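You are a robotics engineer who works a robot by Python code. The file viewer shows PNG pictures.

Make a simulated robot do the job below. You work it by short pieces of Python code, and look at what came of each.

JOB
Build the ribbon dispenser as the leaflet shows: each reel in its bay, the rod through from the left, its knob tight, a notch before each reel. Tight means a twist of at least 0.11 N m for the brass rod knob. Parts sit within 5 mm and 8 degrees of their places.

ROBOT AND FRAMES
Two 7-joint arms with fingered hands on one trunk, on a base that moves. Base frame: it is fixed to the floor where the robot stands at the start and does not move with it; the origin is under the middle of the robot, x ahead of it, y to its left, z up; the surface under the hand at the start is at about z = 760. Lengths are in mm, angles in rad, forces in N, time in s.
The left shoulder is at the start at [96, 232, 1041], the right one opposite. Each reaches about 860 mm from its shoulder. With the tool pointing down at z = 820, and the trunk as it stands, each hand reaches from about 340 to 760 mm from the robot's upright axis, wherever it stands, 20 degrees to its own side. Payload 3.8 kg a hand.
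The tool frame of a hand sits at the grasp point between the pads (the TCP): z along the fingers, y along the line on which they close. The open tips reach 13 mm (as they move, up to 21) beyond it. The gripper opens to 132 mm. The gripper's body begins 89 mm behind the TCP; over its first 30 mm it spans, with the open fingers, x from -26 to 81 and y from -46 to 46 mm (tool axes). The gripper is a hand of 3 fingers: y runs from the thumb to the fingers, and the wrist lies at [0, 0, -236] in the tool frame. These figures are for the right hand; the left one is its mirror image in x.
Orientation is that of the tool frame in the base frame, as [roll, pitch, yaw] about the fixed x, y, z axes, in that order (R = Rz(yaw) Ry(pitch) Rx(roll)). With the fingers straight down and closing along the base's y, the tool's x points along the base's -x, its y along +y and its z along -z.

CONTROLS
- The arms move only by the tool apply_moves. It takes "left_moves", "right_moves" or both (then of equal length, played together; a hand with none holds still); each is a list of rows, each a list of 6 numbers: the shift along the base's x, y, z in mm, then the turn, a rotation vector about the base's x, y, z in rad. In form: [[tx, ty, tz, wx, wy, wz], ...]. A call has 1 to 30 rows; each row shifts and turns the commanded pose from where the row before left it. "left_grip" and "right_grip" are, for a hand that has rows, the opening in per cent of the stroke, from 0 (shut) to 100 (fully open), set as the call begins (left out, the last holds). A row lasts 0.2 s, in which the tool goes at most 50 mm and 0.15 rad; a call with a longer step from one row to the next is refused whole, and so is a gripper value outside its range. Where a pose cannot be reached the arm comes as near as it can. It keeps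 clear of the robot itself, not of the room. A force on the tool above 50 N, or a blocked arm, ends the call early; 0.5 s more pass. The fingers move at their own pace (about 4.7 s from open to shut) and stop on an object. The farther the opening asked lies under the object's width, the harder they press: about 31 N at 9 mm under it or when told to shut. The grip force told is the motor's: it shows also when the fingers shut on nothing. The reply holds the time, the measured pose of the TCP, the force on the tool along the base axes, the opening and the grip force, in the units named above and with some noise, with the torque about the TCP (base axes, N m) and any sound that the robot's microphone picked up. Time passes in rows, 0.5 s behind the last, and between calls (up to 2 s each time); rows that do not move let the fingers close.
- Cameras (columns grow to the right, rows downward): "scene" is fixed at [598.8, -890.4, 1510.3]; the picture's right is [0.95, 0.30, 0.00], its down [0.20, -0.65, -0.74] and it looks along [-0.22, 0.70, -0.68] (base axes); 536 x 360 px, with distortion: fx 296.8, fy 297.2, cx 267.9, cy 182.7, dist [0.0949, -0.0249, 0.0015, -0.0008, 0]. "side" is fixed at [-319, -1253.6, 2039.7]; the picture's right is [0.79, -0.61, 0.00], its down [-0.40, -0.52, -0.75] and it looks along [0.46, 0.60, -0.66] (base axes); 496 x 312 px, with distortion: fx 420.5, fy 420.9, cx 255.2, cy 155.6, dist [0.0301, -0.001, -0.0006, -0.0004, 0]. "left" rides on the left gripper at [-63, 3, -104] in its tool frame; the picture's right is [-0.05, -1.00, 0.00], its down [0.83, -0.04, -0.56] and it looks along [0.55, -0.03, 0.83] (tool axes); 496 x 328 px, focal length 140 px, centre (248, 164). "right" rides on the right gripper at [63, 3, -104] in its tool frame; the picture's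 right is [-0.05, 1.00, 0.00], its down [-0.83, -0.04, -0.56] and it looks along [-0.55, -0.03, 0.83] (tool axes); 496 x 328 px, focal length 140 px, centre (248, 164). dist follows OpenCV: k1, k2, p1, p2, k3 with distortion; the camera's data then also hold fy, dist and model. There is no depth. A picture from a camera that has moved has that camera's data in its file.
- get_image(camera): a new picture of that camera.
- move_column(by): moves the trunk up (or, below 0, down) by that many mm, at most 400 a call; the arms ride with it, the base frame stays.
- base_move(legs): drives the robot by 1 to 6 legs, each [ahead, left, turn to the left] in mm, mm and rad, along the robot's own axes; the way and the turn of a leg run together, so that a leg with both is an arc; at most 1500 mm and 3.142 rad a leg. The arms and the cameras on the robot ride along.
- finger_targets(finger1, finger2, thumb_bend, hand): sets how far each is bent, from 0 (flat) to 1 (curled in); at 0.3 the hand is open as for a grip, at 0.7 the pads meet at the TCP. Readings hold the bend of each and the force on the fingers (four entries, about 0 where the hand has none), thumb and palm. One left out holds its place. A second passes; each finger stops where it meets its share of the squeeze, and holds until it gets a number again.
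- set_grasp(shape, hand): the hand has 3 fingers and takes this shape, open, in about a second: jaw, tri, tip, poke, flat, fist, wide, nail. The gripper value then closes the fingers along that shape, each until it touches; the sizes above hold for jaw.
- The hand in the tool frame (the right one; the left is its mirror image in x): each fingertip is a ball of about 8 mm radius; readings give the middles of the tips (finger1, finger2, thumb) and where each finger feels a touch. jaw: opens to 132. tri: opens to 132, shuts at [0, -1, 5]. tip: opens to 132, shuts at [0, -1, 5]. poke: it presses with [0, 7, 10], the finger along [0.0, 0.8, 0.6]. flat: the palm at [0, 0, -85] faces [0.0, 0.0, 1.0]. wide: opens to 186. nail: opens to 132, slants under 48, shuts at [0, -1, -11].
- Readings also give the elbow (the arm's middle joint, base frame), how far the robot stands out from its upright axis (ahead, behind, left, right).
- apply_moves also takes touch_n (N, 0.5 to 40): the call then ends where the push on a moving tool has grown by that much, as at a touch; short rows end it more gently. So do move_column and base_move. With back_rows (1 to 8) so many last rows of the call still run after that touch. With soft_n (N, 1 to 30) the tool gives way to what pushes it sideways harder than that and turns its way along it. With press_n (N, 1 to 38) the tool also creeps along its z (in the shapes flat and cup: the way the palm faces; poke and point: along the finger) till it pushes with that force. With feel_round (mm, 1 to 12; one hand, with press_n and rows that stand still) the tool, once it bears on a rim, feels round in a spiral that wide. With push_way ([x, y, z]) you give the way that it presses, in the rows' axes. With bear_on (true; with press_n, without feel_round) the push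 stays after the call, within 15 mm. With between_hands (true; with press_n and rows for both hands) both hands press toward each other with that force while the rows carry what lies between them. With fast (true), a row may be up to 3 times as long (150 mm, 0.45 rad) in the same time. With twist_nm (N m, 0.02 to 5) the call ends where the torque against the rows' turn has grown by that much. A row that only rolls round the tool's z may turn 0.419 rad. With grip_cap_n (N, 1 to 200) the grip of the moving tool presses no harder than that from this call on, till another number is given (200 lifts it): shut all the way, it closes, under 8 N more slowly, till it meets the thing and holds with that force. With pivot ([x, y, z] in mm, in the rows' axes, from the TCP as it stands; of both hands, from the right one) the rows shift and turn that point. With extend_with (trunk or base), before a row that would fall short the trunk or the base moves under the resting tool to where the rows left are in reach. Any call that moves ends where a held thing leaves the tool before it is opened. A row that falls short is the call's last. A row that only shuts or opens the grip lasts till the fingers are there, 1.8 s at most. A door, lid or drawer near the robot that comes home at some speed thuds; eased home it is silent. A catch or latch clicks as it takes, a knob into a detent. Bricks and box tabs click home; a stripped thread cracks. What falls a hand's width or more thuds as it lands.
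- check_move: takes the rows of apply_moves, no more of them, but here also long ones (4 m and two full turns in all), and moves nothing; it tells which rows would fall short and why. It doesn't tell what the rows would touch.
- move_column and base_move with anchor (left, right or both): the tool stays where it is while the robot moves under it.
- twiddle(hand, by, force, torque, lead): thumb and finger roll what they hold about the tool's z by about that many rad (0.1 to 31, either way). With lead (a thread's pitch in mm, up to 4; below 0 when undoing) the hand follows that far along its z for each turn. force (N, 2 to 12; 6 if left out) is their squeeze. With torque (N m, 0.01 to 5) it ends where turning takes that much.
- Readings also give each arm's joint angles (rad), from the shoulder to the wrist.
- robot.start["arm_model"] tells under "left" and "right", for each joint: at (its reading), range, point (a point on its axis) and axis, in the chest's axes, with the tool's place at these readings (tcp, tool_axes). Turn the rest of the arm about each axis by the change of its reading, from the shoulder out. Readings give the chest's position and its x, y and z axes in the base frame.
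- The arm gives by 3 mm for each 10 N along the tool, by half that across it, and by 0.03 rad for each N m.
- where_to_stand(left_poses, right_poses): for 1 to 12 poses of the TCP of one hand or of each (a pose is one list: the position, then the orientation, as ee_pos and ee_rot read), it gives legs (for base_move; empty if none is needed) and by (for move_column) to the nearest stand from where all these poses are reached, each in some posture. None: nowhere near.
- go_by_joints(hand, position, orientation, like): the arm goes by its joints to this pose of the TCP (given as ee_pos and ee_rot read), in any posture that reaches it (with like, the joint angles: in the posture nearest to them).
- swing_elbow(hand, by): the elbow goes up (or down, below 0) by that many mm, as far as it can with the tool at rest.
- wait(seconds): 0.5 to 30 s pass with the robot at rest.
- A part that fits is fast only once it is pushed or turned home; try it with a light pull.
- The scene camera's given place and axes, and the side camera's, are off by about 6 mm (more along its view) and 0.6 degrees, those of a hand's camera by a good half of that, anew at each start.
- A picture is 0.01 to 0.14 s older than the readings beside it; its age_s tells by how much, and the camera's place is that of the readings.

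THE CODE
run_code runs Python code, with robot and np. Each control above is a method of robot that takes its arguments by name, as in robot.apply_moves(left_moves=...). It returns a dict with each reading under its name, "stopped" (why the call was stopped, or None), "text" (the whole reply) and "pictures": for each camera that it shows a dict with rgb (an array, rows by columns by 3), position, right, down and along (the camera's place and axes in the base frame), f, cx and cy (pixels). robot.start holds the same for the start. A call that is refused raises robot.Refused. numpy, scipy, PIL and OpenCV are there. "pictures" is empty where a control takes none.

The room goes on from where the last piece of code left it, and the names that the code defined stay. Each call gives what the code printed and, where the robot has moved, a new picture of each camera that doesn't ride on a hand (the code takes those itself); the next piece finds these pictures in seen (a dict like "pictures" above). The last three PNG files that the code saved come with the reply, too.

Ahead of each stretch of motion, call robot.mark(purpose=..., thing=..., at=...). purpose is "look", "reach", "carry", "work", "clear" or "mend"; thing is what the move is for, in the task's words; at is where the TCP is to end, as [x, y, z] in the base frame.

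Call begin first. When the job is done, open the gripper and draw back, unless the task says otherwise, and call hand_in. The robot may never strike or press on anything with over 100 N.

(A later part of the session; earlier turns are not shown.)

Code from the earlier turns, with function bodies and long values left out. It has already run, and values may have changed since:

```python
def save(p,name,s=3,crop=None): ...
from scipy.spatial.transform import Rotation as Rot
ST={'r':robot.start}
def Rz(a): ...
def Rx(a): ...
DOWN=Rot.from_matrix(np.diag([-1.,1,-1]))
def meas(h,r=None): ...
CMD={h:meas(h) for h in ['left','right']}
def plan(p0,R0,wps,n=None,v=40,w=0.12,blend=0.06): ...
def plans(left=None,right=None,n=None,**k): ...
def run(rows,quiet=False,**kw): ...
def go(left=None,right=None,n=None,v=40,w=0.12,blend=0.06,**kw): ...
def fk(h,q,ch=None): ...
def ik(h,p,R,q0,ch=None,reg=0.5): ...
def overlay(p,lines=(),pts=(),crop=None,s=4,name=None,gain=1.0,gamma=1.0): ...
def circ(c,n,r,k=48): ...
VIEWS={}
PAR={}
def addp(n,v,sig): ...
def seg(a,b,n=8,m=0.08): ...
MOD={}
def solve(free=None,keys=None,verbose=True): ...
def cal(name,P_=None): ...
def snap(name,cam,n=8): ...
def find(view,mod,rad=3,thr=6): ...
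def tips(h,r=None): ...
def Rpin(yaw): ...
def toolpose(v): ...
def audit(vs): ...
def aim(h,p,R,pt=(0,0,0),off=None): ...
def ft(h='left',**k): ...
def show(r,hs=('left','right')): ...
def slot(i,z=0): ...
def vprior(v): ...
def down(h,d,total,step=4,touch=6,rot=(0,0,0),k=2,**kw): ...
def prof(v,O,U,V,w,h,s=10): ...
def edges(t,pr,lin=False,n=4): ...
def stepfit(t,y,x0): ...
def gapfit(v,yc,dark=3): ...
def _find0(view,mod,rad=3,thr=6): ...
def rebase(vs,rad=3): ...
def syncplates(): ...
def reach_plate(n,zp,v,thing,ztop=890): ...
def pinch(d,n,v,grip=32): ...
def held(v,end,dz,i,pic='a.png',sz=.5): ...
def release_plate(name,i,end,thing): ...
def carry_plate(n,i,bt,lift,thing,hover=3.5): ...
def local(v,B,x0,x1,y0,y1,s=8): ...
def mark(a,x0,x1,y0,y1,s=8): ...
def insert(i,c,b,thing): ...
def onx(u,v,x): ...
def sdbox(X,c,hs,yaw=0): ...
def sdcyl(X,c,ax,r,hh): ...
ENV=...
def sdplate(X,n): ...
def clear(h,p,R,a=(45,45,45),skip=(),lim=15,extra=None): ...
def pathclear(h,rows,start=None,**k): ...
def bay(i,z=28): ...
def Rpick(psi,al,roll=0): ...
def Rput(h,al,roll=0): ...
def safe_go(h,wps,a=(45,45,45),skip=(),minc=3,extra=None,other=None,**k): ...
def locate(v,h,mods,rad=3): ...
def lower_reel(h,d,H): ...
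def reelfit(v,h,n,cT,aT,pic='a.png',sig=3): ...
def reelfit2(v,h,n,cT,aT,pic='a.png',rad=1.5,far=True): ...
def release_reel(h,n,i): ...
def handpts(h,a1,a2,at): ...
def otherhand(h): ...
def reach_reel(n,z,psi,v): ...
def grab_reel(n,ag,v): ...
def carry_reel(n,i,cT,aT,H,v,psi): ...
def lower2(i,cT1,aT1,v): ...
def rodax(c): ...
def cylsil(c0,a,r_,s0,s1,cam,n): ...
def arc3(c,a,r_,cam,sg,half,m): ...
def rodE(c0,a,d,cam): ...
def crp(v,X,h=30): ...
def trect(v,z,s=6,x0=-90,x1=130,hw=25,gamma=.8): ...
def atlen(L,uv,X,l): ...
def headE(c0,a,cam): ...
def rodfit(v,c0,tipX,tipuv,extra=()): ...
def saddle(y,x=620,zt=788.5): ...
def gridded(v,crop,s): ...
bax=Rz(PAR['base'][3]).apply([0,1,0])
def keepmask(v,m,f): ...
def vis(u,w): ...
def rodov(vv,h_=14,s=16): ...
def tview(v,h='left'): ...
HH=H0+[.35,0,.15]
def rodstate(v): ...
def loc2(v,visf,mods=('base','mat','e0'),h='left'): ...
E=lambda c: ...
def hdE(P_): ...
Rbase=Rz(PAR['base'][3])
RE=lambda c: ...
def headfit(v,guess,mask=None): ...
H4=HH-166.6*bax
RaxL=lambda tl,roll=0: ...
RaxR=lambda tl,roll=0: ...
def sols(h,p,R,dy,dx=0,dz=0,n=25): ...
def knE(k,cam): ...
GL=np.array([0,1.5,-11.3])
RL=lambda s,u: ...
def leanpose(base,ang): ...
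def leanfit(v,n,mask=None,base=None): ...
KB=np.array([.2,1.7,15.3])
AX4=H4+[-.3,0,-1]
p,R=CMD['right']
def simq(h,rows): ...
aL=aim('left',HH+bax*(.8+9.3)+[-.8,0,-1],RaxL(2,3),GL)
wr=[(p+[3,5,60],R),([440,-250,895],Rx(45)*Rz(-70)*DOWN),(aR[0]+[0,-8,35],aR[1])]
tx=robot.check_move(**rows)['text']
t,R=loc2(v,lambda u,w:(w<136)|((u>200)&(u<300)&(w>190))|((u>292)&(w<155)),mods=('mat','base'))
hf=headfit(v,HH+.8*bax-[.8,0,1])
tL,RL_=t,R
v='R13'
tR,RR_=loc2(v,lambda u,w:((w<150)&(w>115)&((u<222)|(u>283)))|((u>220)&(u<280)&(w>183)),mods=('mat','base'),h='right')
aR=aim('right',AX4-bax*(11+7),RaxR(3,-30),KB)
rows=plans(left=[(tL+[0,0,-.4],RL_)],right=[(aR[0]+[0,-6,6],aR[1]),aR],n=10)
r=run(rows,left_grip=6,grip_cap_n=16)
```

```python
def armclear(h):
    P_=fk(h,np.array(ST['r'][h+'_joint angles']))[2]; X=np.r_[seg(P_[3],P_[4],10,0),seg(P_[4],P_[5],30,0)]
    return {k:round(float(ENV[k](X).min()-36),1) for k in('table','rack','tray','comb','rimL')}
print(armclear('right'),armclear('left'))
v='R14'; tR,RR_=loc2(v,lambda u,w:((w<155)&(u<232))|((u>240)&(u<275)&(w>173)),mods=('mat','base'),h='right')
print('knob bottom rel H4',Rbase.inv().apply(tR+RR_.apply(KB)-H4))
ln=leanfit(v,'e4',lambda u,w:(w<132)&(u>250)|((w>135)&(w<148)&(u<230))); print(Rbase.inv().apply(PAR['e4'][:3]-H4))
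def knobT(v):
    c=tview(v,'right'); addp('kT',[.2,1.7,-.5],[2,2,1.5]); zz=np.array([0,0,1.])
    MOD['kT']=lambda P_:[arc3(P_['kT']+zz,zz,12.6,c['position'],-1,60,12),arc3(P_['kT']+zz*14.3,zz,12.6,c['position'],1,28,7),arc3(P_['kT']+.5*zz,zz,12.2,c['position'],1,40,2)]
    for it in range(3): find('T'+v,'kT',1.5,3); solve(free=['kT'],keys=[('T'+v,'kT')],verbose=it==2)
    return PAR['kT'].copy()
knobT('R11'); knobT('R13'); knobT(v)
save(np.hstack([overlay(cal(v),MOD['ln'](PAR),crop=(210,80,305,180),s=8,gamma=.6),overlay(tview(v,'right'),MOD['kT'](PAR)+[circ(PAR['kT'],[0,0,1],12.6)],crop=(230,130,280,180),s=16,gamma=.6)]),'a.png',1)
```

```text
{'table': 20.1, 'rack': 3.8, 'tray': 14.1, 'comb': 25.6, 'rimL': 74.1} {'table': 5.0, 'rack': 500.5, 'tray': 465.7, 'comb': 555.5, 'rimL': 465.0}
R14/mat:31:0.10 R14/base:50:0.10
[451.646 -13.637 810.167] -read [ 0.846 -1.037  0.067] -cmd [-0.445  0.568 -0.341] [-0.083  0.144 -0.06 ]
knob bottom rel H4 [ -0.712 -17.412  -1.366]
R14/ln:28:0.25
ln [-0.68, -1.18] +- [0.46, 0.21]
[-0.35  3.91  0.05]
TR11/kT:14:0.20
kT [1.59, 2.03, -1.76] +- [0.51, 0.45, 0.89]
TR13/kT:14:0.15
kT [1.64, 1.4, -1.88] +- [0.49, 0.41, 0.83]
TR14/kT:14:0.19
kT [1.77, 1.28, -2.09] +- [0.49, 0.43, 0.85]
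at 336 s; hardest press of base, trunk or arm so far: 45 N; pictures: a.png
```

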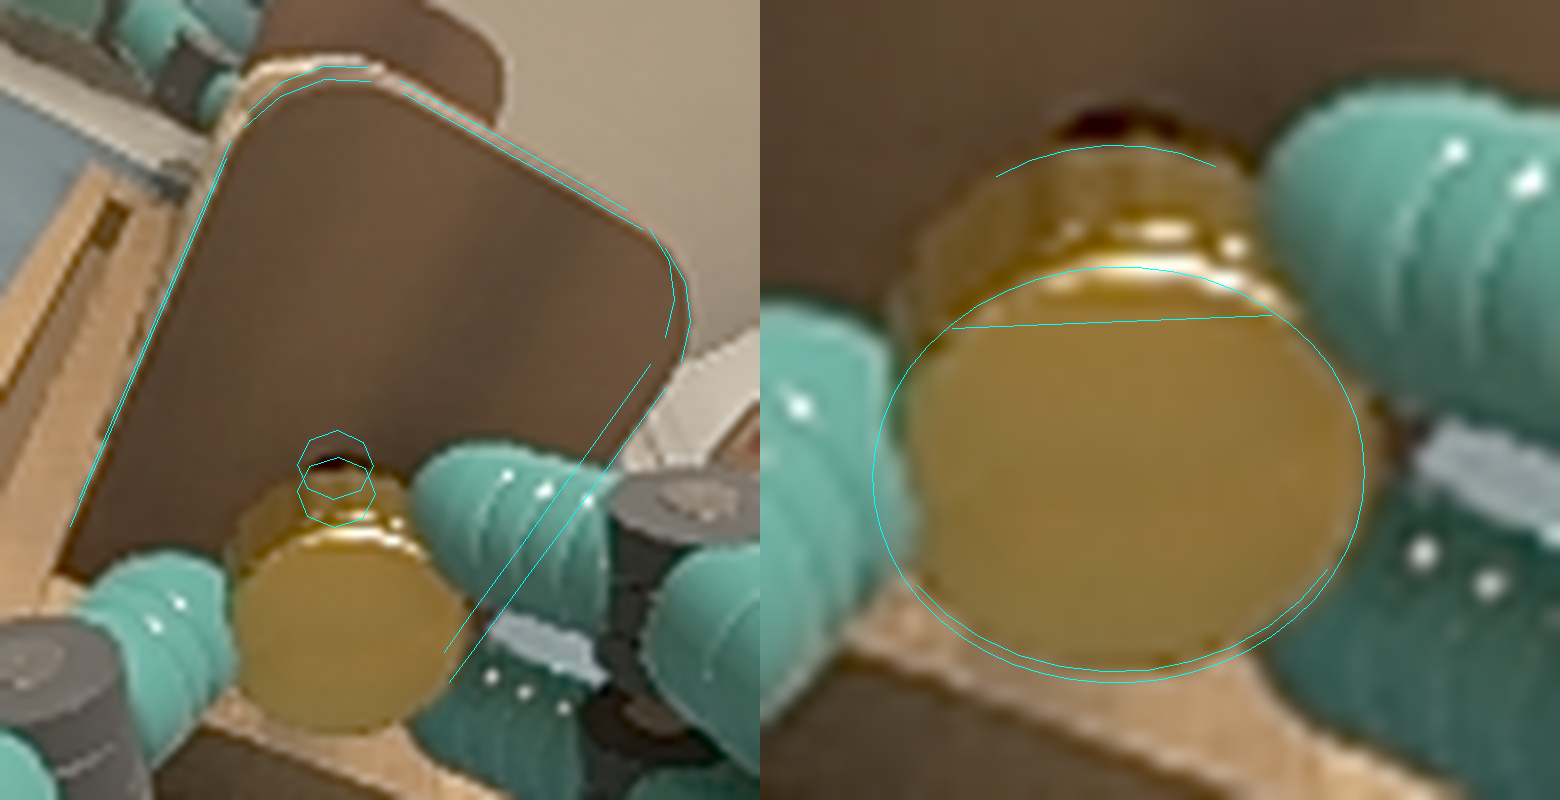

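```python
KB=np.array([.5,1.4,15.]); AX4=H4+[-1.5,0,-.9]
r=robot.swing_elbow(hand='right',by=40); ST['r']=r; print(r['right_elbow'],r['right_joint angles'],armclear('right'))
v='R15'; snap(v,'right',8); tR,RR_=loc2(v,lambda u,w:((w<155)&(u<232))|((u>240)&(u<275)&(w>173)),mods=('mat','base'),h='right'); CMD['right']=(tR,RR_)
a1=aim('right',AX4-bax*14,RaxR(3,-30),KB)
robot.mark(purpose='work',thing='brass rod knob',at=(a1[0]+14*bax).round().tolist())
r=run({'right_moves':plan(tR,RR_,[a1],n=3)+[[*map(float,.7*bax),0,0,0]]*16},touch_n=3)
def kstate(v,pic=True):
    m=meas('right'); print('knob bottom rel axis',Rbase.inv().apply(m[0]+m[1].apply(KB)-AX4),'L F',ST['r']['left_wrist_force'],ST['r']['left_wrist_torque'],ST['r']['left_finger forces'])
    snap(v,'right',8); snap('L'+v,'left',8)
    if pic: save(np.hstack([overlay(cal(v),[],crop=(190,80,310,210),s=6,gamma=.7),overlay(cal('L'+v),[circ(HH+14.8*bax-[-.6,0,1],bax,12)],crop=(190,80,310,210),s=6,gamma=.55)]),'a.png',1)
kstate('R16'); knobT('R16')
```

```text
[326.0, -513.0, 872.3] [1.372, 0.784, -1.138, 1.719, 2.796, -0.368, -0.717] {'table': 24.6, 'rack': 7.7, 'tray': 18.6, 'comb': 26.3, 'rimL': 74.5}
R15/mat:31:0.01 R15/base:51:0.10
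[452.272 -13.604 809.597] -read [ 1.372 -1.004 -0.103] -cmd [ 0.182  0.601 -0.911] [-0.127  0.263 -0.159]
t 341.0 stopped: None
  right [450.6, 1.6, 811.2] [1.663, -1.042, 3.063] F [0.1, 0.3, -1.0] T [-0.01, 0.0, 0.0] w 18.7 g 15.5 ff [7.9, 6.1, 0.0, 0.1, 13.2, 0.1] cmd [450.9, 1.3, 810.5]
  > left_touch: [[-7.3, 8.9, -9.1], [8.0, 9.3, -8.9], [0.3, -10.6, -12.7]]
  > right_touch: [[7.7, 11.2, 4.5], [-7.3, 11.7, 4.1], [-0.1, -11.4, 3.0]]
knob bottom rel axis [-0.232 -2.478  0.701] L F [-0.5, 0.4, 0.2] [-0.01, -0.03, 0.01] [7.9, 8.3, 0.0, 0.0, 12.7, 0.0]
TR16/kT:14:0.15
kT [1.65, 1.23, -1.81] +- [0.49, 0.41, 0.84]
at 341 s; hardest press of base, trunk or arm so far: 45 N; pictures: scene, side, a.png
```

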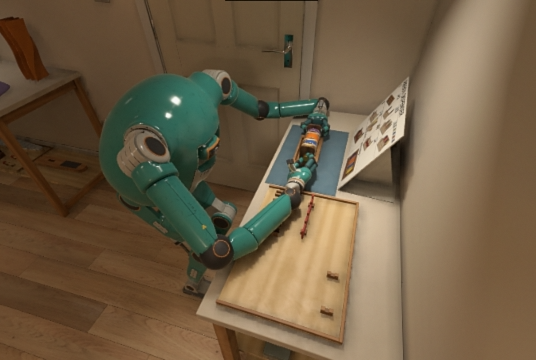

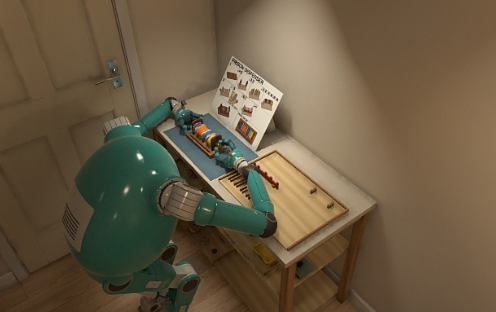

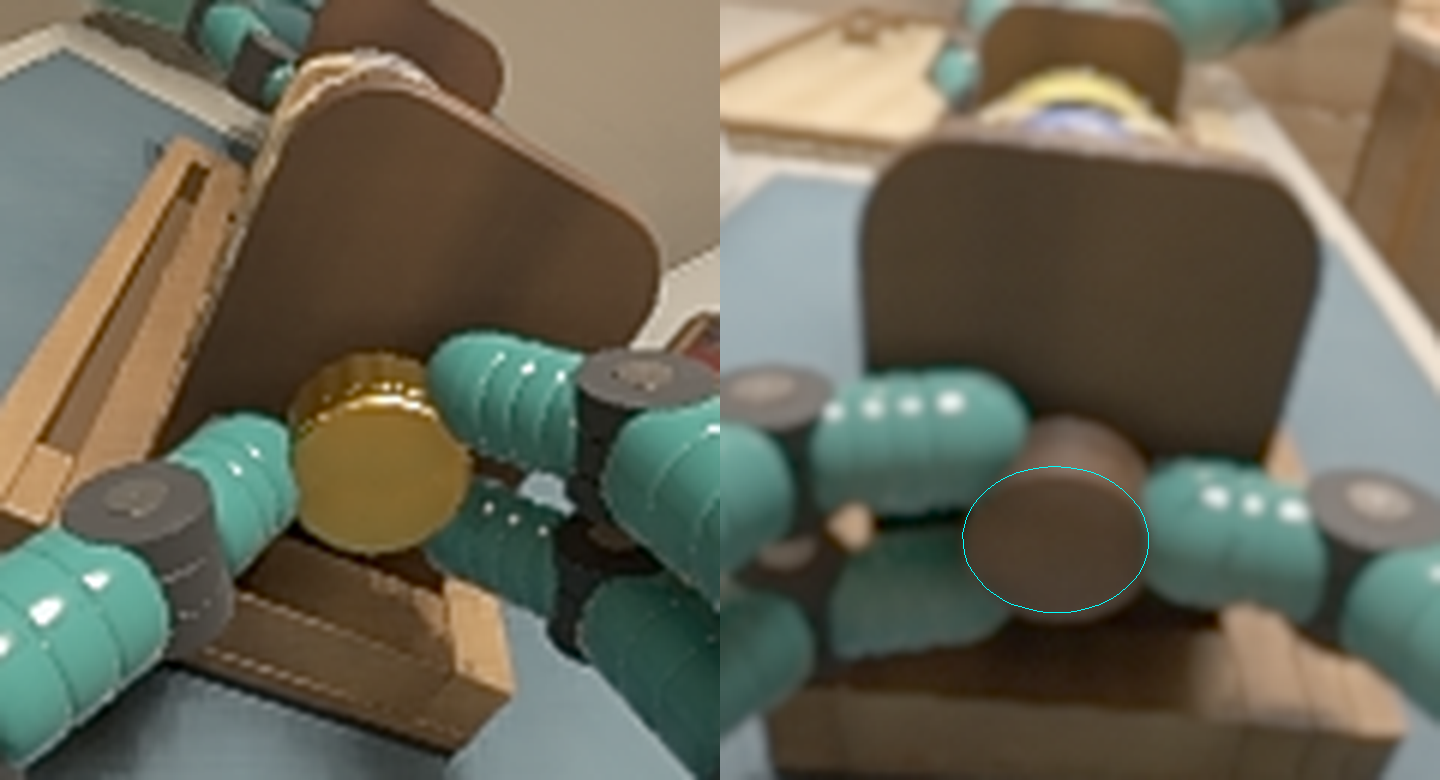

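```python
r=run({'right_moves':[[*map(float,.3*bax),0,0,0]]*6+[[0]*6]*3,'left_moves':[[*map(float,-.2*bax),0,0,0]]*6+[[0]*6]*3},touch_n=3)
kstate('R17'); knobT('R17'); print([l for l in r['text'].split('\n') if any(k in l for k in('sound','click','heard'))])
```

```text
t 343.3 stopped: stopped in row 9 (left hand): the force on the tool changed by as much as was asked; the commanded pose now lies on the row's line, as far along as the tool got
  right [451.8, 2.4, 810.4] [1.661, -1.042, 3.065] F [-0.3, -0.6, -0.7] T [0.04, -0.02, -0.04] w 18.6 g 15.7 ff [8.1, 5.9, 0.0, 0.1, 13.3, 0.1] cmd [451.8, 2.4, 810.4]
  left [447.5, 183.8, 810.9] [-2.2, 1.511, 2.542] F [0.2, 1.5, 1.3] T [0.02, 0.02, 0.01] w 14.7 g 16.0 ff [8.1, 8.4, 0.1, 0.0, 12.9, 0.1] cmd [447.5, 183.8, 810.9]
  > left_mean force: [-0.04, 2.33, 0.57]
  > left_touch: [[-8.5, 9.3, -9.1], [7.9, 9.3, -8.8], [0.1, -11.5, -12.4]]
  > right_mean force: [-0.23, -2.03, -0.83]
  > right_touch: [[8.6, 11.4, 4.1], [-6.1, 12.6, 4.5], [-0.4, -11.2, 3.0]]
knob bottom rel axis [ 0.986 -1.713 -0.083] L F [0.2, 1.5, 1.3] [0.02, 0.02, 0.01] [8.1, 8.4, 0.1, 0.0, 12.9, 0.1]
TR17/kT:15:0.12
kT [1.54, 1.29, -1.67] +- [0.49, 0.37, 0.84]
[]
at 343 s; hardest press of base, trunk or arm so far: 45 N; pictures: scene, side, a.png
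```

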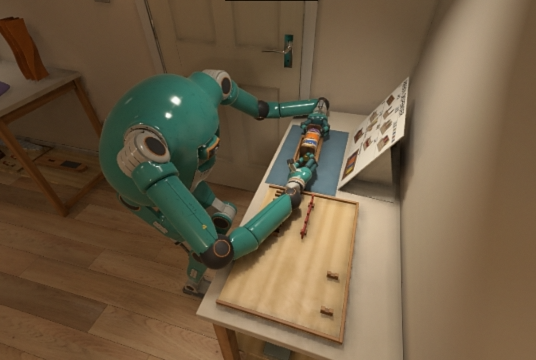

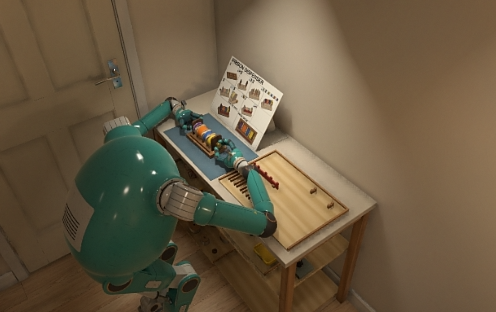

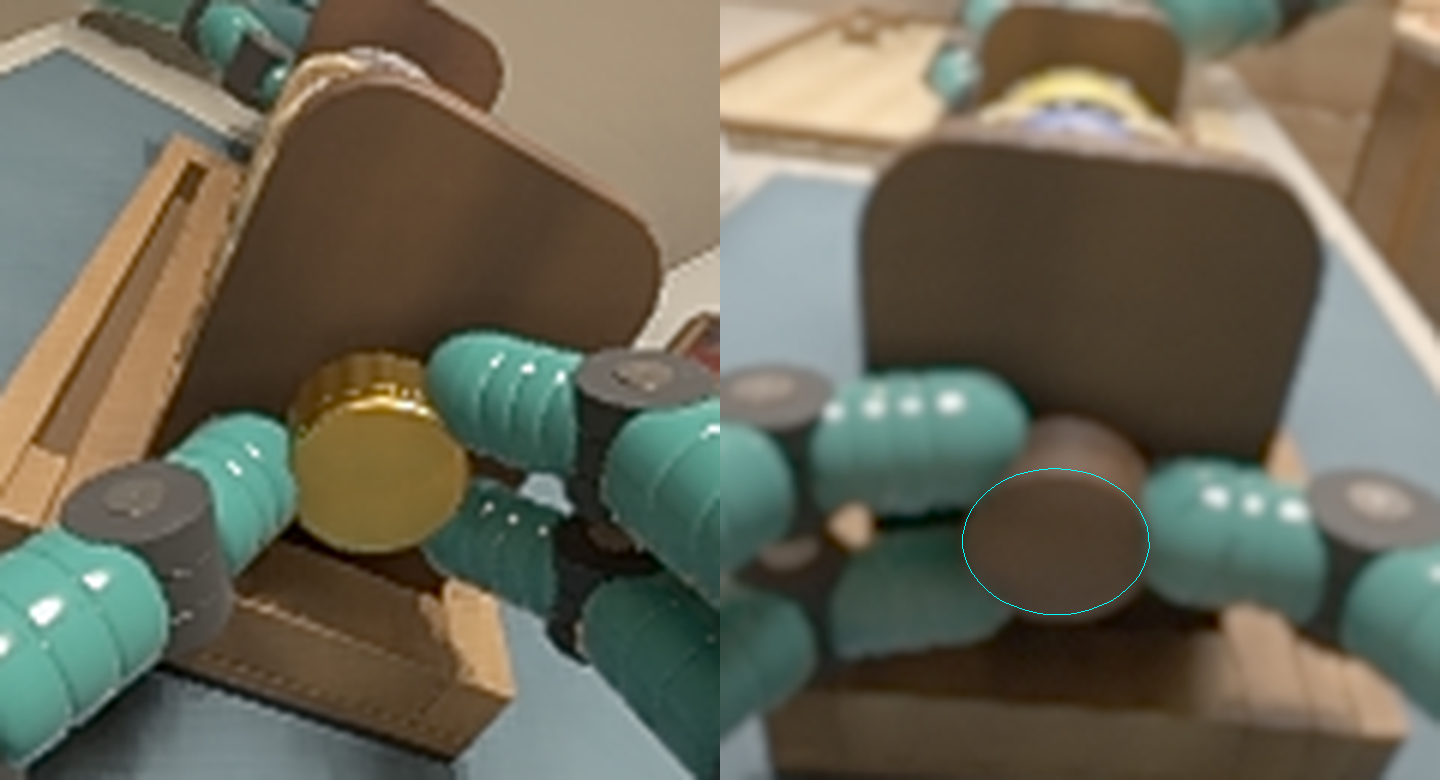

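```python
KC=np.array([.4,1.4,4.]); ROLL=[-30.]
def turnrows(deg,n,adv=0.):
    p,R=CMD['right']; c=p+R.apply(KC); rows=[]; tt=(np.arange(n)+.5)/n; w=np.minimum(1,np.minimum(tt,1-tt)/.22); w/=w.sum()
    for k in w:
        dR=Rot.from_rotvec(bax*np.radians(deg)*k); c=c+bax*adv*k; R=dR*R; p1=c-R.apply(KC); rows.append([*map(float,p1-p),*map(float,dR.as_rotvec())]); p=p1
    return rows
def rollnow():
    x=Rbase.inv().apply(meas('right')[1].apply([1,0,0])); return np.degrees(np.arctan2(x[0],x[2]))
KEYS=set(r)
def brief(tag):
    r=ST['r']; m=meas('right')
    print(tag,'t',r['time'],'roll %.1f'%rollnow(),'kb',Rbase.inv().apply(m[0]+m[1].apply(KB)-AX4).round(1),'| R F',r.get('right_mean force',r['right_wrist_force']),'Ty',r['right_wrist_torque'][1],'ff',np.array(r['right_finger forces'])[[0,1,4]],'| L F',r.get('left_mean force',r['left_wrist_force']),'Ty',r['left_wrist_torque'][1],'ff',np.array(r['left_finger forces'])[[0,1,4]],r['stopped'] or '',{k:r[k] for k in r if k not in KEYS})
robot.mark(purpose='work',thing='brass rod knob',at=CMD['right'][0].round().tolist())
r=run({'right_moves':turnrows(52,8,.3)+[[0]*6]*3},twist_nm=.11,quiet=True); brief('turn'); print(armclear('right'),clear('right',*CMD['right'],a=(19,19,20),skip=['knob','rod']))
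kstate('R18'); knobT('R18'); overlay(cal('R18'),[],s=2,gamma=.7,name='b.png')
```

```text
turn t 345.6 roll 21.9 kb [ 1.1 -1.4 -0.9] | R F [0.34, -0.17, -0.45] Ty -0.02 ff [ 8.5  6.3 13.1] | L F [-0.13, -0.08, 0.0] Ty 0.04 ff [ 8.6  8.7 14.5]  {}
{'table': 24.3, 'rack': 6.9, 'tray': 18.3, 'comb': 14.2, 'rimL': 60.0} {'table': 8.3, 'rimL': 7.7, 'rack': 10.6, 'comb': 13.4, 'board': -0.5, 'yellow': 10.6, 'e4': 0.9}
knob bottom rel axis [ 1.09  -1.424 -0.942] L F [0.3, 0.2, 0.0] [0.02, 0.04, 0.02] [8.6, 8.7, 0.0, 0.1, 14.5, 0.0]
TR18/kT:14:0.14
kT [1.64, 1.08, -1.68] +- [0.49, 0.42, 0.84]
at 346 s; hardest press of base, trunk or arm so far: 45 N; pictures: scene, side, a.png, b.png
```

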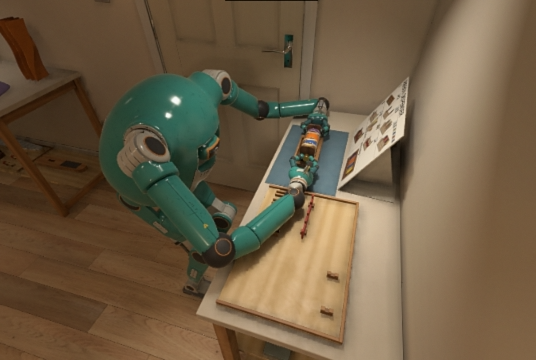

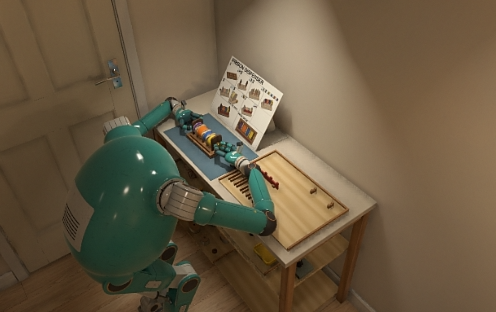

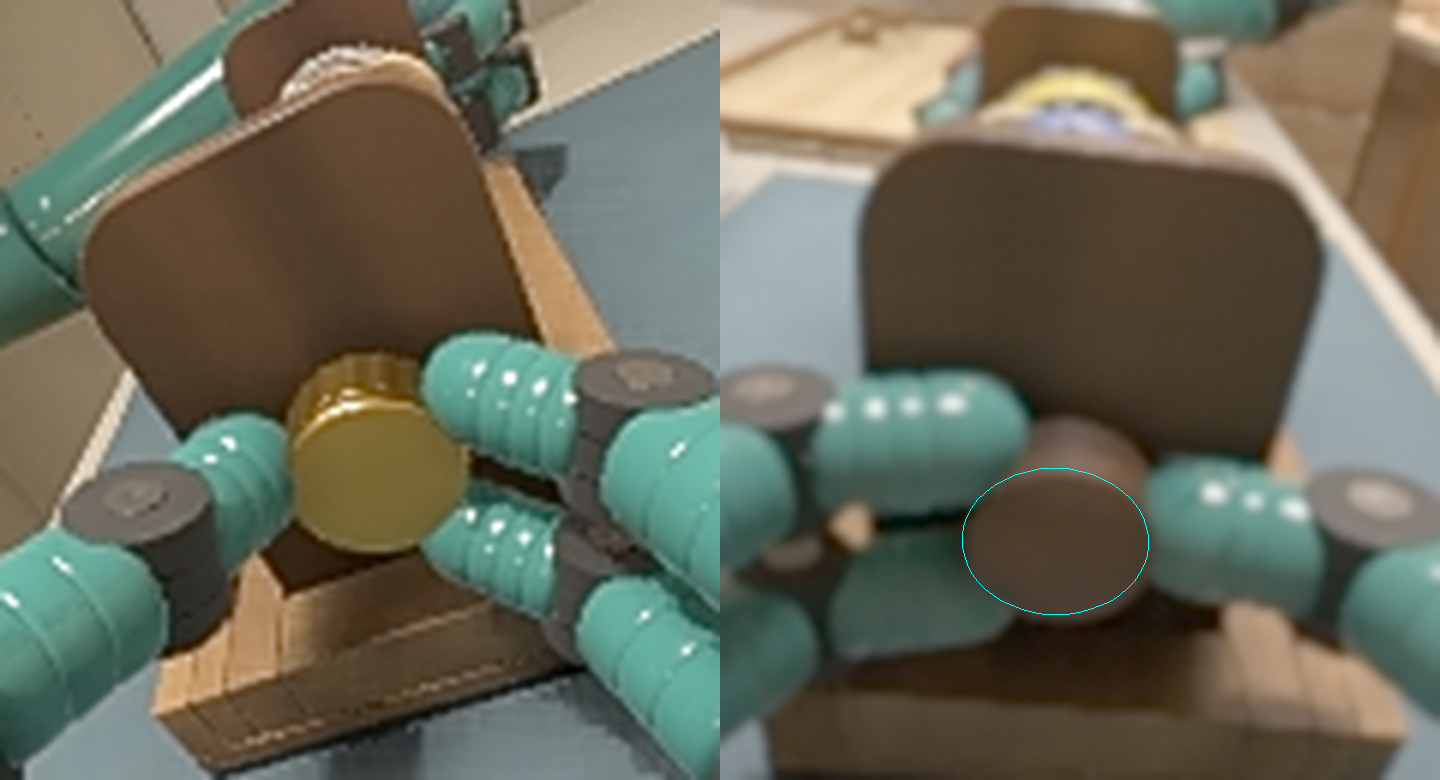

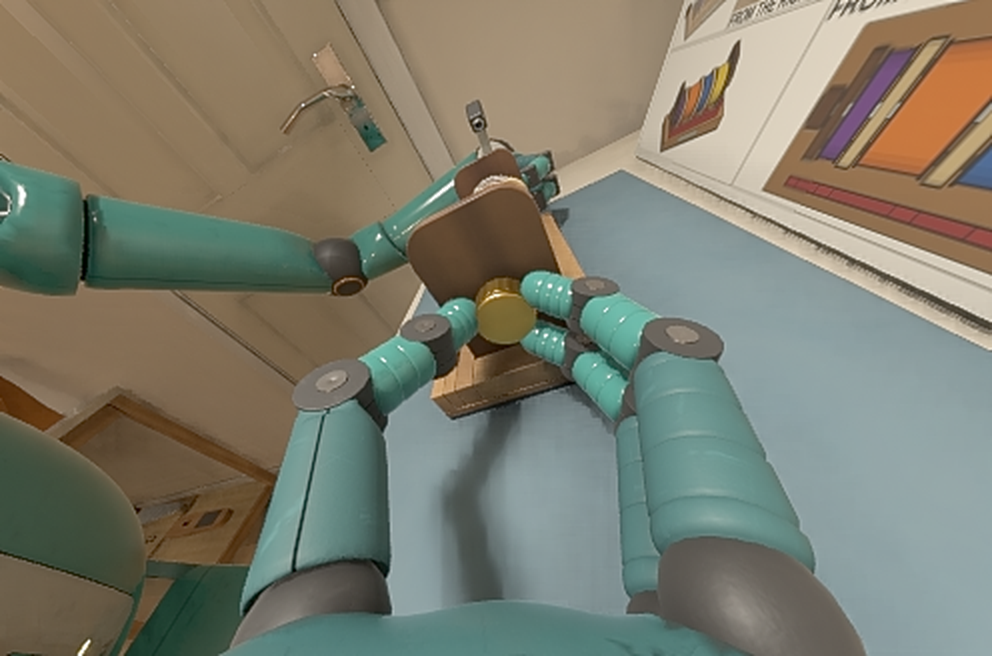

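```python
def cycle(lo=-35,hi=19,push=1.3,lead=.2,tw=.11,cap=16,grip=8):
    r=run({'right_moves':[[0]*6]+turnrows(lo-rollnow(),9,-push)},right_grip=20,quiet=True)
    if r['stopped'] or max(r['right_finger forces'])>1: brief('back'); return False
    rows=turnrows(hi-lo,9,lead)
    r=run({'right_moves':[[0]*6,[*map(float,push*bax),0,0,0]]+rows+[[0]*6]*2},right_grip=grip,grip_cap_n=cap,twist_nm=tw,quiet=True); brief('turn')
    return not r['stopped'] and min(np.array(r['right_finger forces'])[[0,1,4]])>3 and min(np.array(r['left_finger forces'])[[0,1,4]])>3
print(CMD['right'][0],meas('right')[0])
ok=cycle(push=1.0,lead=.6)
if ok: ok=cycle(push=1.3)
kstate('R19'); knobT('R19')
```

```text
[451.539   2.693 811.615] [452.    2.7 810.8]
back t 348.2 roll -11.4 kb [ 4.2 -4.   4.7] | R F [0.4, -0.6, -0.1] Ty -0.02 ff [0.  0.1 0.4] | L F [0.0, 0.2, 0.3] Ty -0.03 ff [ 9.1  8.9 14.1] stopped in row 8 (right hand): the arm was blocked (forearm on something outside); the commanded pose is now the measured one {'the right forearm leant on something, up to 46 N': '', 'stopped in row 8 (right hand)': 'the arm was blocked (forearm on something outside); the commanded pose is now the measured one'}
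knob bottom rel axis [ 4.205 -4.013  4.699] L F [0.0, 0.2, 0.3] [0.0, -0.03, 0.02] [9.1, 8.9, 0.1, 0.0, 14.1, 0.0]
TR19/kT:19:0.09
kT [-2.03, -1.04, -0.33] +- [0.46, 0.28, 0.72]
at 348 s; hardest press of base, trunk or arm so far: 46 N; pictures: scene, side, a.png
```

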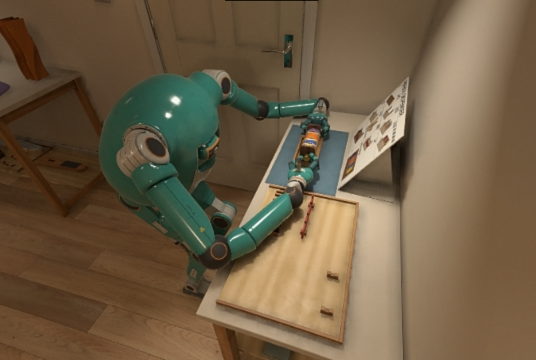

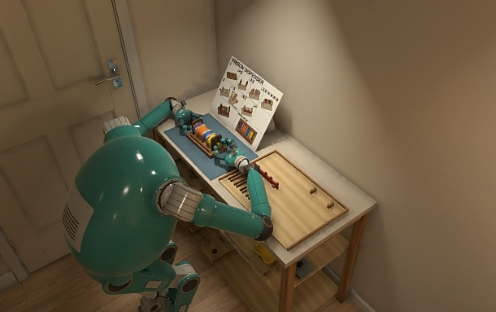

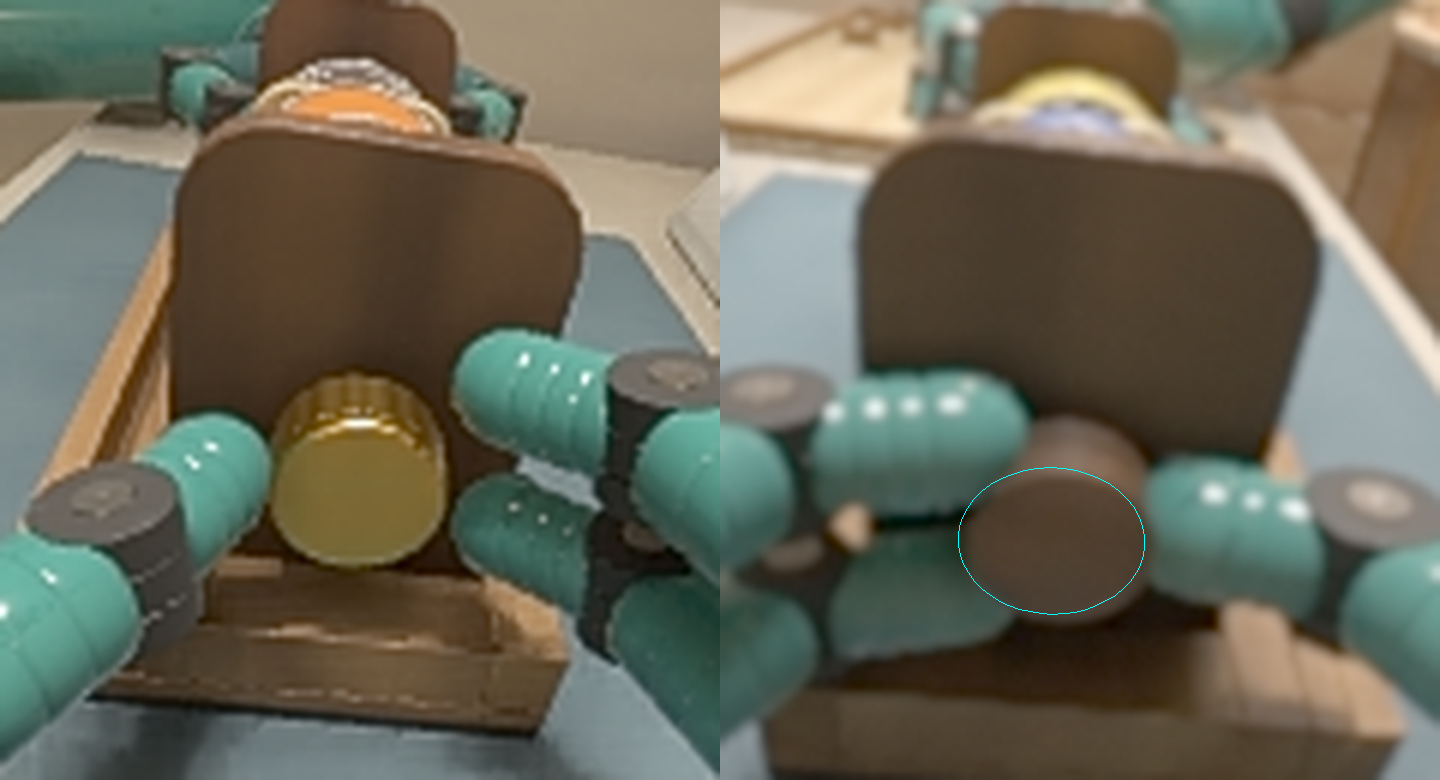

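```python
r=ST['r']; print(r['text'][-600:]); print(r['right_elbow'],r['right_joint angles'],armclear('right'))
for v in('R12','R13','R14','R15','R16','R17','R18'): q_=VIEWS[v]['r']; print(v,q_['time'],q_['right_elbow'],q_['right_joint angles'])
def simroll(q,tl,rolls):
    for rl in rolls:
        q,e=ik('right',*aim('right',AX4-bax*1.5,RaxR(tl,rl),KB),q,reg=.5); print('  ',rl,q.round(2),fk('right',q)[2][3].round(),round(e,1))
simroll(np.array(VIEWS['R18']['r']['right_joint angles']),3,[22,10,0,-11,-23,-35])
simroll(np.array([1.85,.83,-1.8,1.71,.95,.55,1.9]),5,[0,19,0,-18,-35,-18,0,19])
simroll(np.array([1.95,.8,-1.95,1.71,-2.05,-.67,-1.3]),5,[0,19,0,-18,-35,-18,0,19])
snap('S103','scene',12); save(np.hstack([overlay(cal(q),[],crop=(205,100,370,350),s=4) for q in('S102','S103')]),'c.png',1)
```

```text
ight_elbow: [301.7, -489.8, 823.7]
right joints allow a turn about the tool's z of: [3.316, -3.316]
the right forearm leant on something, up to 46 N
trunk travel left (down, up): [-332.0, 149.0]
robot x, y, heading: [-17.0, -143.3, 0.002]
stands out: [538.0, 282.0, 604.0, 419.0]
chest position: [29.5, -140.9, 1031.9]
chest axes: [[0.8622, 0.0008, -0.5066], [-0.0011, 1.0, -0.0003], [0.5066, 0.0008, 0.8622]]
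hardest press of base, trunk or arm so far: 46 N
stops so far: 2
stopped in row 8 (right hand): the arm was blocked (forearm on something outside); the commanded pose is now the measured one
[301.7, -489.8, 823.7] [1.237, 0.648, -0.885, 1.686, 2.22, -0.496, 0.065] {'table': 16.9, 'rack': 3.9, 'tray': 10.9, 'comb': 22.6, 'rimL': 64.2}
R12 331.8 [315.5, -524.5, 865.8] [1.314, 0.792, -0.955, 1.773, 2.431, -0.466, 0.182]
R13 333.6 [328.9, -529.9, 895.8] [1.433, 0.859, -1.126, 1.782, 2.779, -0.393, -0.093]
R14 335.9 [303.9, -505.0, 832.3] [1.241, 0.709, -0.941, 1.716, 2.367, -0.454, -0.38]
R15 336.9 [326.0, -513.0, 872.3] [1.372, 0.784, -1.138, 1.719, 2.796, -0.368, -0.717]
R16 341.0 [313.6, -497.3, 842.0] [1.299, 0.702, -1.011, 1.702, 2.456, -0.401, -0.449]
R17 343.3 [314.0, -497.5, 843.6] [1.299, 0.695, -1.011, 1.696, 2.452, -0.401, -0.449]
R18 345.6 [318.3, -491.2, 841.0] [1.309, 0.681, -0.997, 1.653, 2.461, -0.478, 0.454]
   22 [ 1.31  0.69 -0.99  1.66  2.46 -0.49  0.45] [ 315. -492.  843.] 0.0
   10 [ 1.28  0.67 -0.96  1.67  2.39 -0.49  0.3 ] [ 310. -492.  837.] 0.0
   0 [ 1.26  0.66 -0.93  1.67  2.33 -0.49  0.17] [ 306. -491.  831.] 0.0
   -11 [ 1.23  0.65 -0.9   1.68  2.26 -0.5   0.03] [ 300. -489.  824.] 0.0
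   -23 [ 1.21  0.63 -0.86  1.69  2.19 -0.51 -0.14] [ 294. -487.  816.] 0.0
   -35 [ 1.18  0.61 -0.83  1.69  2.14 -0.52 -0.32] [ 288. -484.  808.] 0.0
   0 [ 1.89  0.8  -1.81  1.7   0.96  0.51  1.94] [ 383. -473.  995.] 0.0
   19 [ 1.96  0.77 -1.9   1.67  1.    0.6   2.28] [ 388. -461. 1009.] 0.0
   0 [ 1.88  0.8  -1.8   1.7   0.94  0.51  1.96] [ 382. -474.  993.] 0.0
   -18 [ 1.8   0.82 -1.69  1.72  0.87  0.43  1.66] [ 375. -485.  972.] 0.0
   -35 [ 1.71  0.82 -1.59  1.74  0.78  0.36  1.41] [ 367. -494.  951.] 0.0
   -18 [ 1.79  0.82 -1.68  1.72  0.86  0.42  1.67] [ 375. -486.  971.] 0.0
   0 [ 1.87  0.8  -1.78  1.7   0.92  0.49  1.97] [ 381. -476.  989.] 0.0
   19 [ 1.94  0.78 -1.87  1.67  0.96  0.58  2.3 ] [ 387. -464. 1005.] 0.0
   0 [ 1.99  0.77 -1.95  1.7  -2.03 -0.6  -1.29] [ 389. -458. 1017.] 0.0
   19 [ 2.04  0.74 -2.02  1.67 -2.01 -0.68 -0.94] [ 393. -446. 1029.] 0.0
   0 [ 1.98  0.77 -1.94  1.7  -2.04 -0.59 -1.29] [ 389. -459. 1016.] 0.0
   -18 [ 1.91  0.8  -1.84  1.72 -2.07 -0.52 -1.62] [ 384. -471.  998.] 0.0
   -35 [ 1.83  0.81 -1.75  1.74 -2.11 -0.46 -1.92] [ 378. -482.  979.] 0.0
   -18 [ 1.9   0.8  -1.83  1.72 -2.08 -0.51 -1.61] [ 383. -472.  997.] 0.0
   0 [ 1.97  0.78 -1.92  1.7  -2.05 -0.58 -1.28] [ 388. -461. 1013.] 0.0
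   19 [ 2.02  0.75 -2.    1.67 -2.04 -0.66 -0.92] [ 392. -449. 1025.] 0.0
at 348 s; hardest press of base, trunk or arm so far: 46 N; pictures: c.png
```

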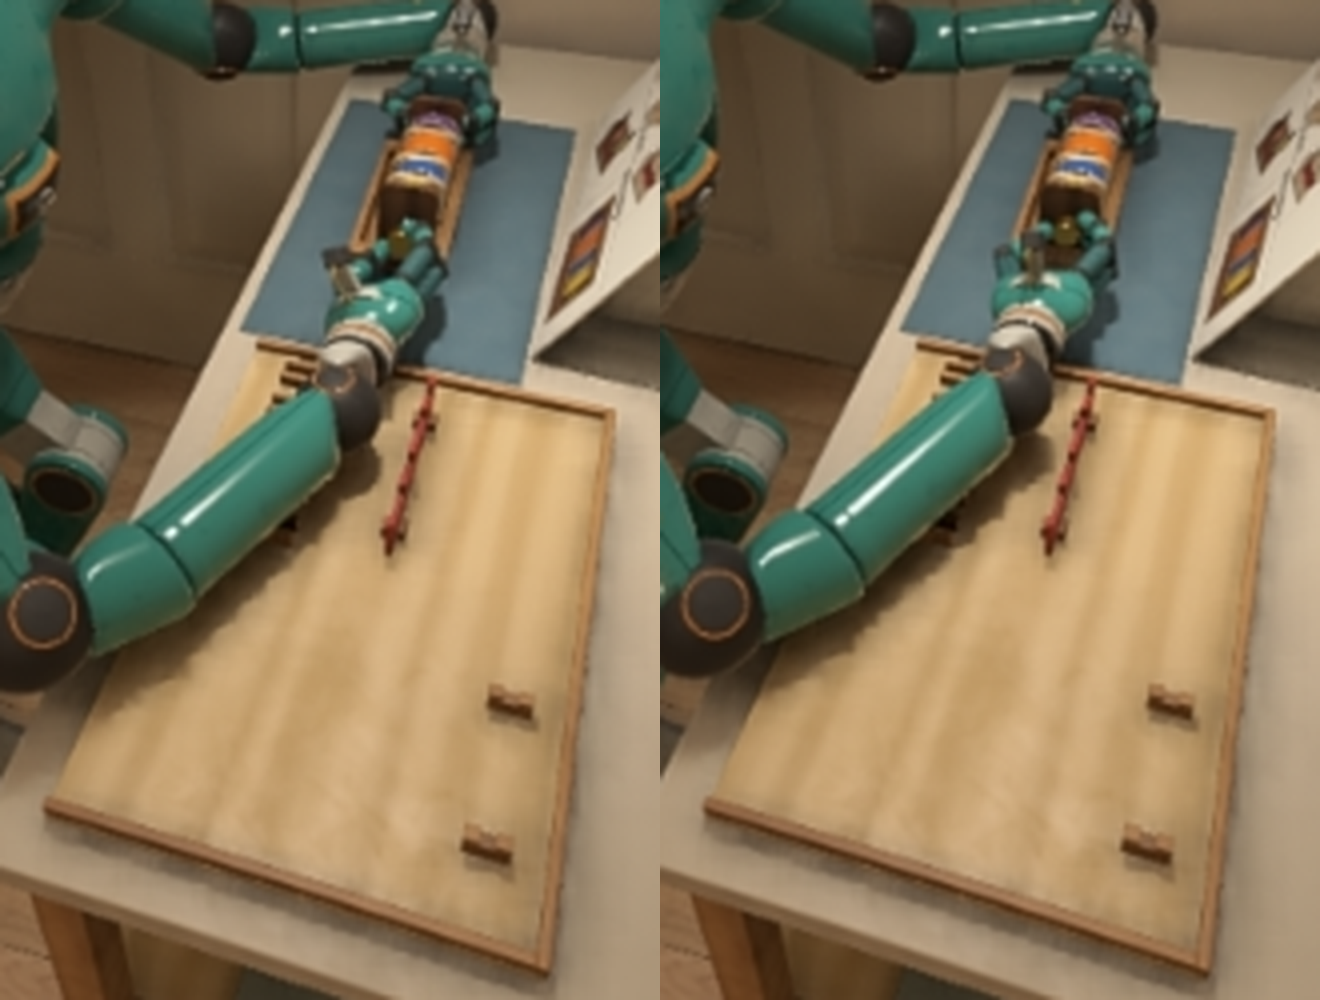

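```python
def acl(q,h='right'):
    P_=fk(h,q)[2]; X=np.r_[seg(P_[3],P_[4],10,0),seg(P_[4],P_[5],30,0)]; return round(min(float(ENV[k](X).min()-39) for k in('table','rack','tray','comb','rimL')),1)
v='R19'; tR,RR_=loc2(v,lambda u,w:((w<145)&(w>95)&((u<215)|(u>290)))|((u>232)&(u<280)&(w>178)),mods=('mat','base'),h='right'); CMD['right']=(tR,RR_)
kc=tR+RR_.apply(PAR['kT']-[1.6,1.2,-1.7]+KB); print('knob bottom rel axis',Rbase.inv().apply(kc-AX4)); leanfit(v,'e4',lambda u,w:(w<132))
q=np.array(ST['r']['right_joint angles'])
for tl in(5,6,7):
    q1=q.copy(); out=[]
    for tl_,rl in[(4,-11),(tl,-11),(tl,-22),(tl,-33),(tl,-16),(tl,0),(tl,19),(tl,0),(tl,-16),(tl,-33)]:
        q1,e=ik('right',*aim('right',AX4-bax*1.5,RaxR(tl_,rl),KB),q1,reg=.5); out.append((rl,acl(q1),round(float(q1[4]),2)))
    print(tl,out)
    print([clear('right',*aim('right',AX4-bax*1.5,RaxR(tl,rl),KB),a=(21,21,22),skip=['knob','rod']) for rl in(-36,19)])
```

```text
R19/mat:26:0.01 R19/base:16:0.10
[455.385  -0.022 815.468] -read [ 0.485 -0.222 -0.232] -cmd [ 0.485 -0.222 -0.232] [-0.026 -0.059 -0.013]
knob bottom rel axis [ 3.237 -3.074  0.386]
R19/ln:32:0.45
ln [0.95, 0.34] +- [0.3, 0.16]
5 [(-11, 0.6, 2.21), (-11, 6.0, 2.2), (-22, 1.4, 2.14), (-33, -4.0, 2.08), (-16, 4.3, 2.18), (0, 10.1, 2.28), (19, 14.0, 2.41), (0, 10.2, 2.28), (-16, 4.7, 2.18), (-33, -3.3, 2.09)]
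[{'table': 7.1, 'rimL': 9.7, 'rack': 9.8, 'board': 3.8, 'yellow': 10.1, 'e4': 0.3}, {'table': 13.0, 'rimL': 12.8, 'board': 0.6, 'yellow': 10.1, 'e4': 0.4}]
6 [(-11, 0.6, 2.21), (-11, 11.4, 2.19), (-22, 6.8, 2.12), (-33, 1.1, 2.06), (-16, 9.7, 2.16), (0, 15.4, 2.27), (19, 14.8, 2.4), (0, 15.5, 2.27), (-16, 10.0, 2.17), (-33, 1.7, 2.07)]
[{'table': 8.0, 'rimL': 11.9, 'rack': 12.1, 'board': 3.8, 'yellow': 9.8, 'e4': 0.0}, {'table': 14.1, 'board': 0.9, 'yellow': 9.8, 'e4': 0.1}]
7 [(-11, 0.6, 2.21), (-11, 17.0, 2.18), (-22, 12.4, 2.1), (-33, 6.5, 2.04), (-16, 15.3, 2.15), (0, 20.8, 2.26), (19, 16.0, 2.39), (0, 20.8, 2.26), (-16, 15.4, 2.15), (-33, 7.0, 2.05)]
[{'table': 8.9, 'rimL': 14.1, 'rack': 14.4, 'board': 3.8, 'yellow': 9.6, 'e4': -0.3}, {'board': 1.3, 'yellow': 9.5, 'e4': -0.2}]
at 348 s; hardest press of base, trunk or arm so far: 46 N; pictures: none, as the robot has not moved
```

```python
ENV['knob']=lambda X:sdcyl(X,AX4-9.5*bax,bax,12.7,8)
p,R=CMD['right']; W1=(p+[0,-45,65],RaxR(4,-11)); W2=(p+[-4,-40,55],RaxR(4,-35))
q1,e=ik('right',*W1,q,reg=.5); q2,e2=ik('right',*W2,np.array([1.95,.88,-1.85,1.78,1.1,.55,1.2]),reg=.5); print(q1,e,q2,e2,fk('right',q2)[2][3])
for s in np.linspace(0,1,11):
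    qq=q1+(q2-q1)*s; a_,b_,P_=fk('right',qq); print(round(s,1),a_.round(),clear('right',a_,Rot.from_matrix(b_),a=(22,22,22),lim=45),acl(qq))
```

```text
[ 1.298  0.845 -0.844  1.854  2.265 -0.498  0.22 ] 0.0006209925299050048 [ 2.02   0.974 -1.879  1.88   1.089  0.544  1.276] 0.0002691580401389132 [ 369.395 -513.747 1047.153]
0.0 [455. -45. 880.] {} 64.1
0.1 [466. -33. 865.] {'rod': 44.7, 'knob': 36.3, 'e4': 36.6} 66.5
0.2 [476. -25. 854.] {'rod': 27.1, 'knob': 19.2, 'yellow': 38.3, 'e4': 27.3} 67.5
0.3 [485. -20. 848.] {'rod': 18.1, 'knob': 10.7, 'yellow': 31.4, 'e4': 21.5} 67.9
0.4 [492. -18. 846.] {'rod': 17.8, 'knob': 10.4, 'board': 43.7, 'yellow': 27.9, 'e4': 18.2} 67.6
0.5 [495. -16. 848.] {'rod': 21.1, 'knob': 13.8, 'board': 44.2, 'yellow': 26.6, 'e4': 16.7} 66.9
0.6 [495. -17. 852.] {'rod': 23.9, 'knob': 16.5, 'yellow': 27.4, 'e4': 17.1} 65.7
0.7 [490. -19. 858.] {'rod': 25.6, 'knob': 18.1, 'yellow': 30.2, 'e4': 19.4} 64.3
0.8 [481. -23. 863.] {'rod': 28.3, 'knob': 20.5, 'yellow': 35.7, 'e4': 24.2} 62.7
0.9 [468. -30. 868.] {'rod': 35.5, 'knob': 27.5, 'yellow': 43.8, 'e4': 32.2} 61.3
1.0 [451. -40. 870.] {'knob': 41.4, 'e4': 44.5} 60.3
at 348 s; hardest press of base, trunk or arm so far: 46 N; pictures: none, as the robot has not moved
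```

```python
W1=(p+[-3,-65,75],RaxR(4,-11)); W2=(p+[-4,-60,65],RaxR(4,-35))
robot.mark(purpose='mend',thing='brass rod knob',at=W1[0].round().tolist())
r=go(right=[(p+[-2,-20,2],RaxR(5,-11)),W1],v=18,blend=.04); print(r['right_joint angles'],r['right_elbow'])
if not r['stopped']:
    r=robot.go_by_joints(hand='right',position=W2[0].tolist(),orientation=W2[1].as_euler('xyz').tolist(),like=q2.tolist()); ST['r']=r; show(r,['right','left']); print(r['right_joint angles'],r['right_elbow'],r['left_elbow']); CMD['right']=meas('right')
    snap('R20','right',12); overlay(cal('R20'),sum([MOD[m](PAR) for m in ['e4','mat']],[])+MOD['base'](PAR)[:4],crop=(150,70,350,230),s=6,gamma=.7,name='b.png')
```

```text
t 350.0 stopped: None
  right [450.9, -63.3, 889.9] [1.923, -1.371, 2.812] F [0.8, -1.0, 0.4] T [-0.01, 0.0, 0.01] w 26.6 g 0.0 ff [0.0, 0.0, 0.0, 0.1, 0.0, 0.0] cmd [452.4, -65.0, 890.5]
  > left_touch: [[-8.0, 8.8, -9.1], [8.4, 9.7, -10.2], [0.3, -11.0, -11.4]]
  > the right forearm leant on something, up to 15 N
  > hardest press of base, trunk or arm so far: 46 N
[1.279, 0.901, -0.815, 1.901, 2.288, -0.51, 0.232] [302.1, -555.8, 876.1]
t 352.4 stopped: None
  right [451.4, -59.4, 880.0] [1.667, -0.961, 3.052] F [0.0, 0.2, -0.2] T [0.0, -0.01, 0.0] w 26.6 g 0.1 ff [0.0, 0.0, 0.0, 0.0, 0.0, 0.1] cmd [452.4, -65.0, 890.5]
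  left [447.6, 183.7, 811.0] [-2.193, 1.512, 2.549] F [0.1, -0.3, -0.2] T [0.03, 0.01, 0.06] w 14.4 g 16.1 ff [8.4, 8.3, 0.0, 0.0, 13.9, 0.0] cmd [447.5, 183.8, 810.9]
  > left_touch: [[-8.0, 9.1, -8.7], [8.1, 10.3, -9.7], [-0.4, -11.0, -12.1]]
  > hardest press of base, trunk or arm so far: 46 N
[1.997, 1.042, -1.841, 1.915, 0.997, 0.531, 1.356] [361.2, -534.7, 1049.4] [158.7, 323.0, 810.6]
at 352 s; hardest press of base, trunk or arm so far: 46 N; pictures: scene, side, b.png
```

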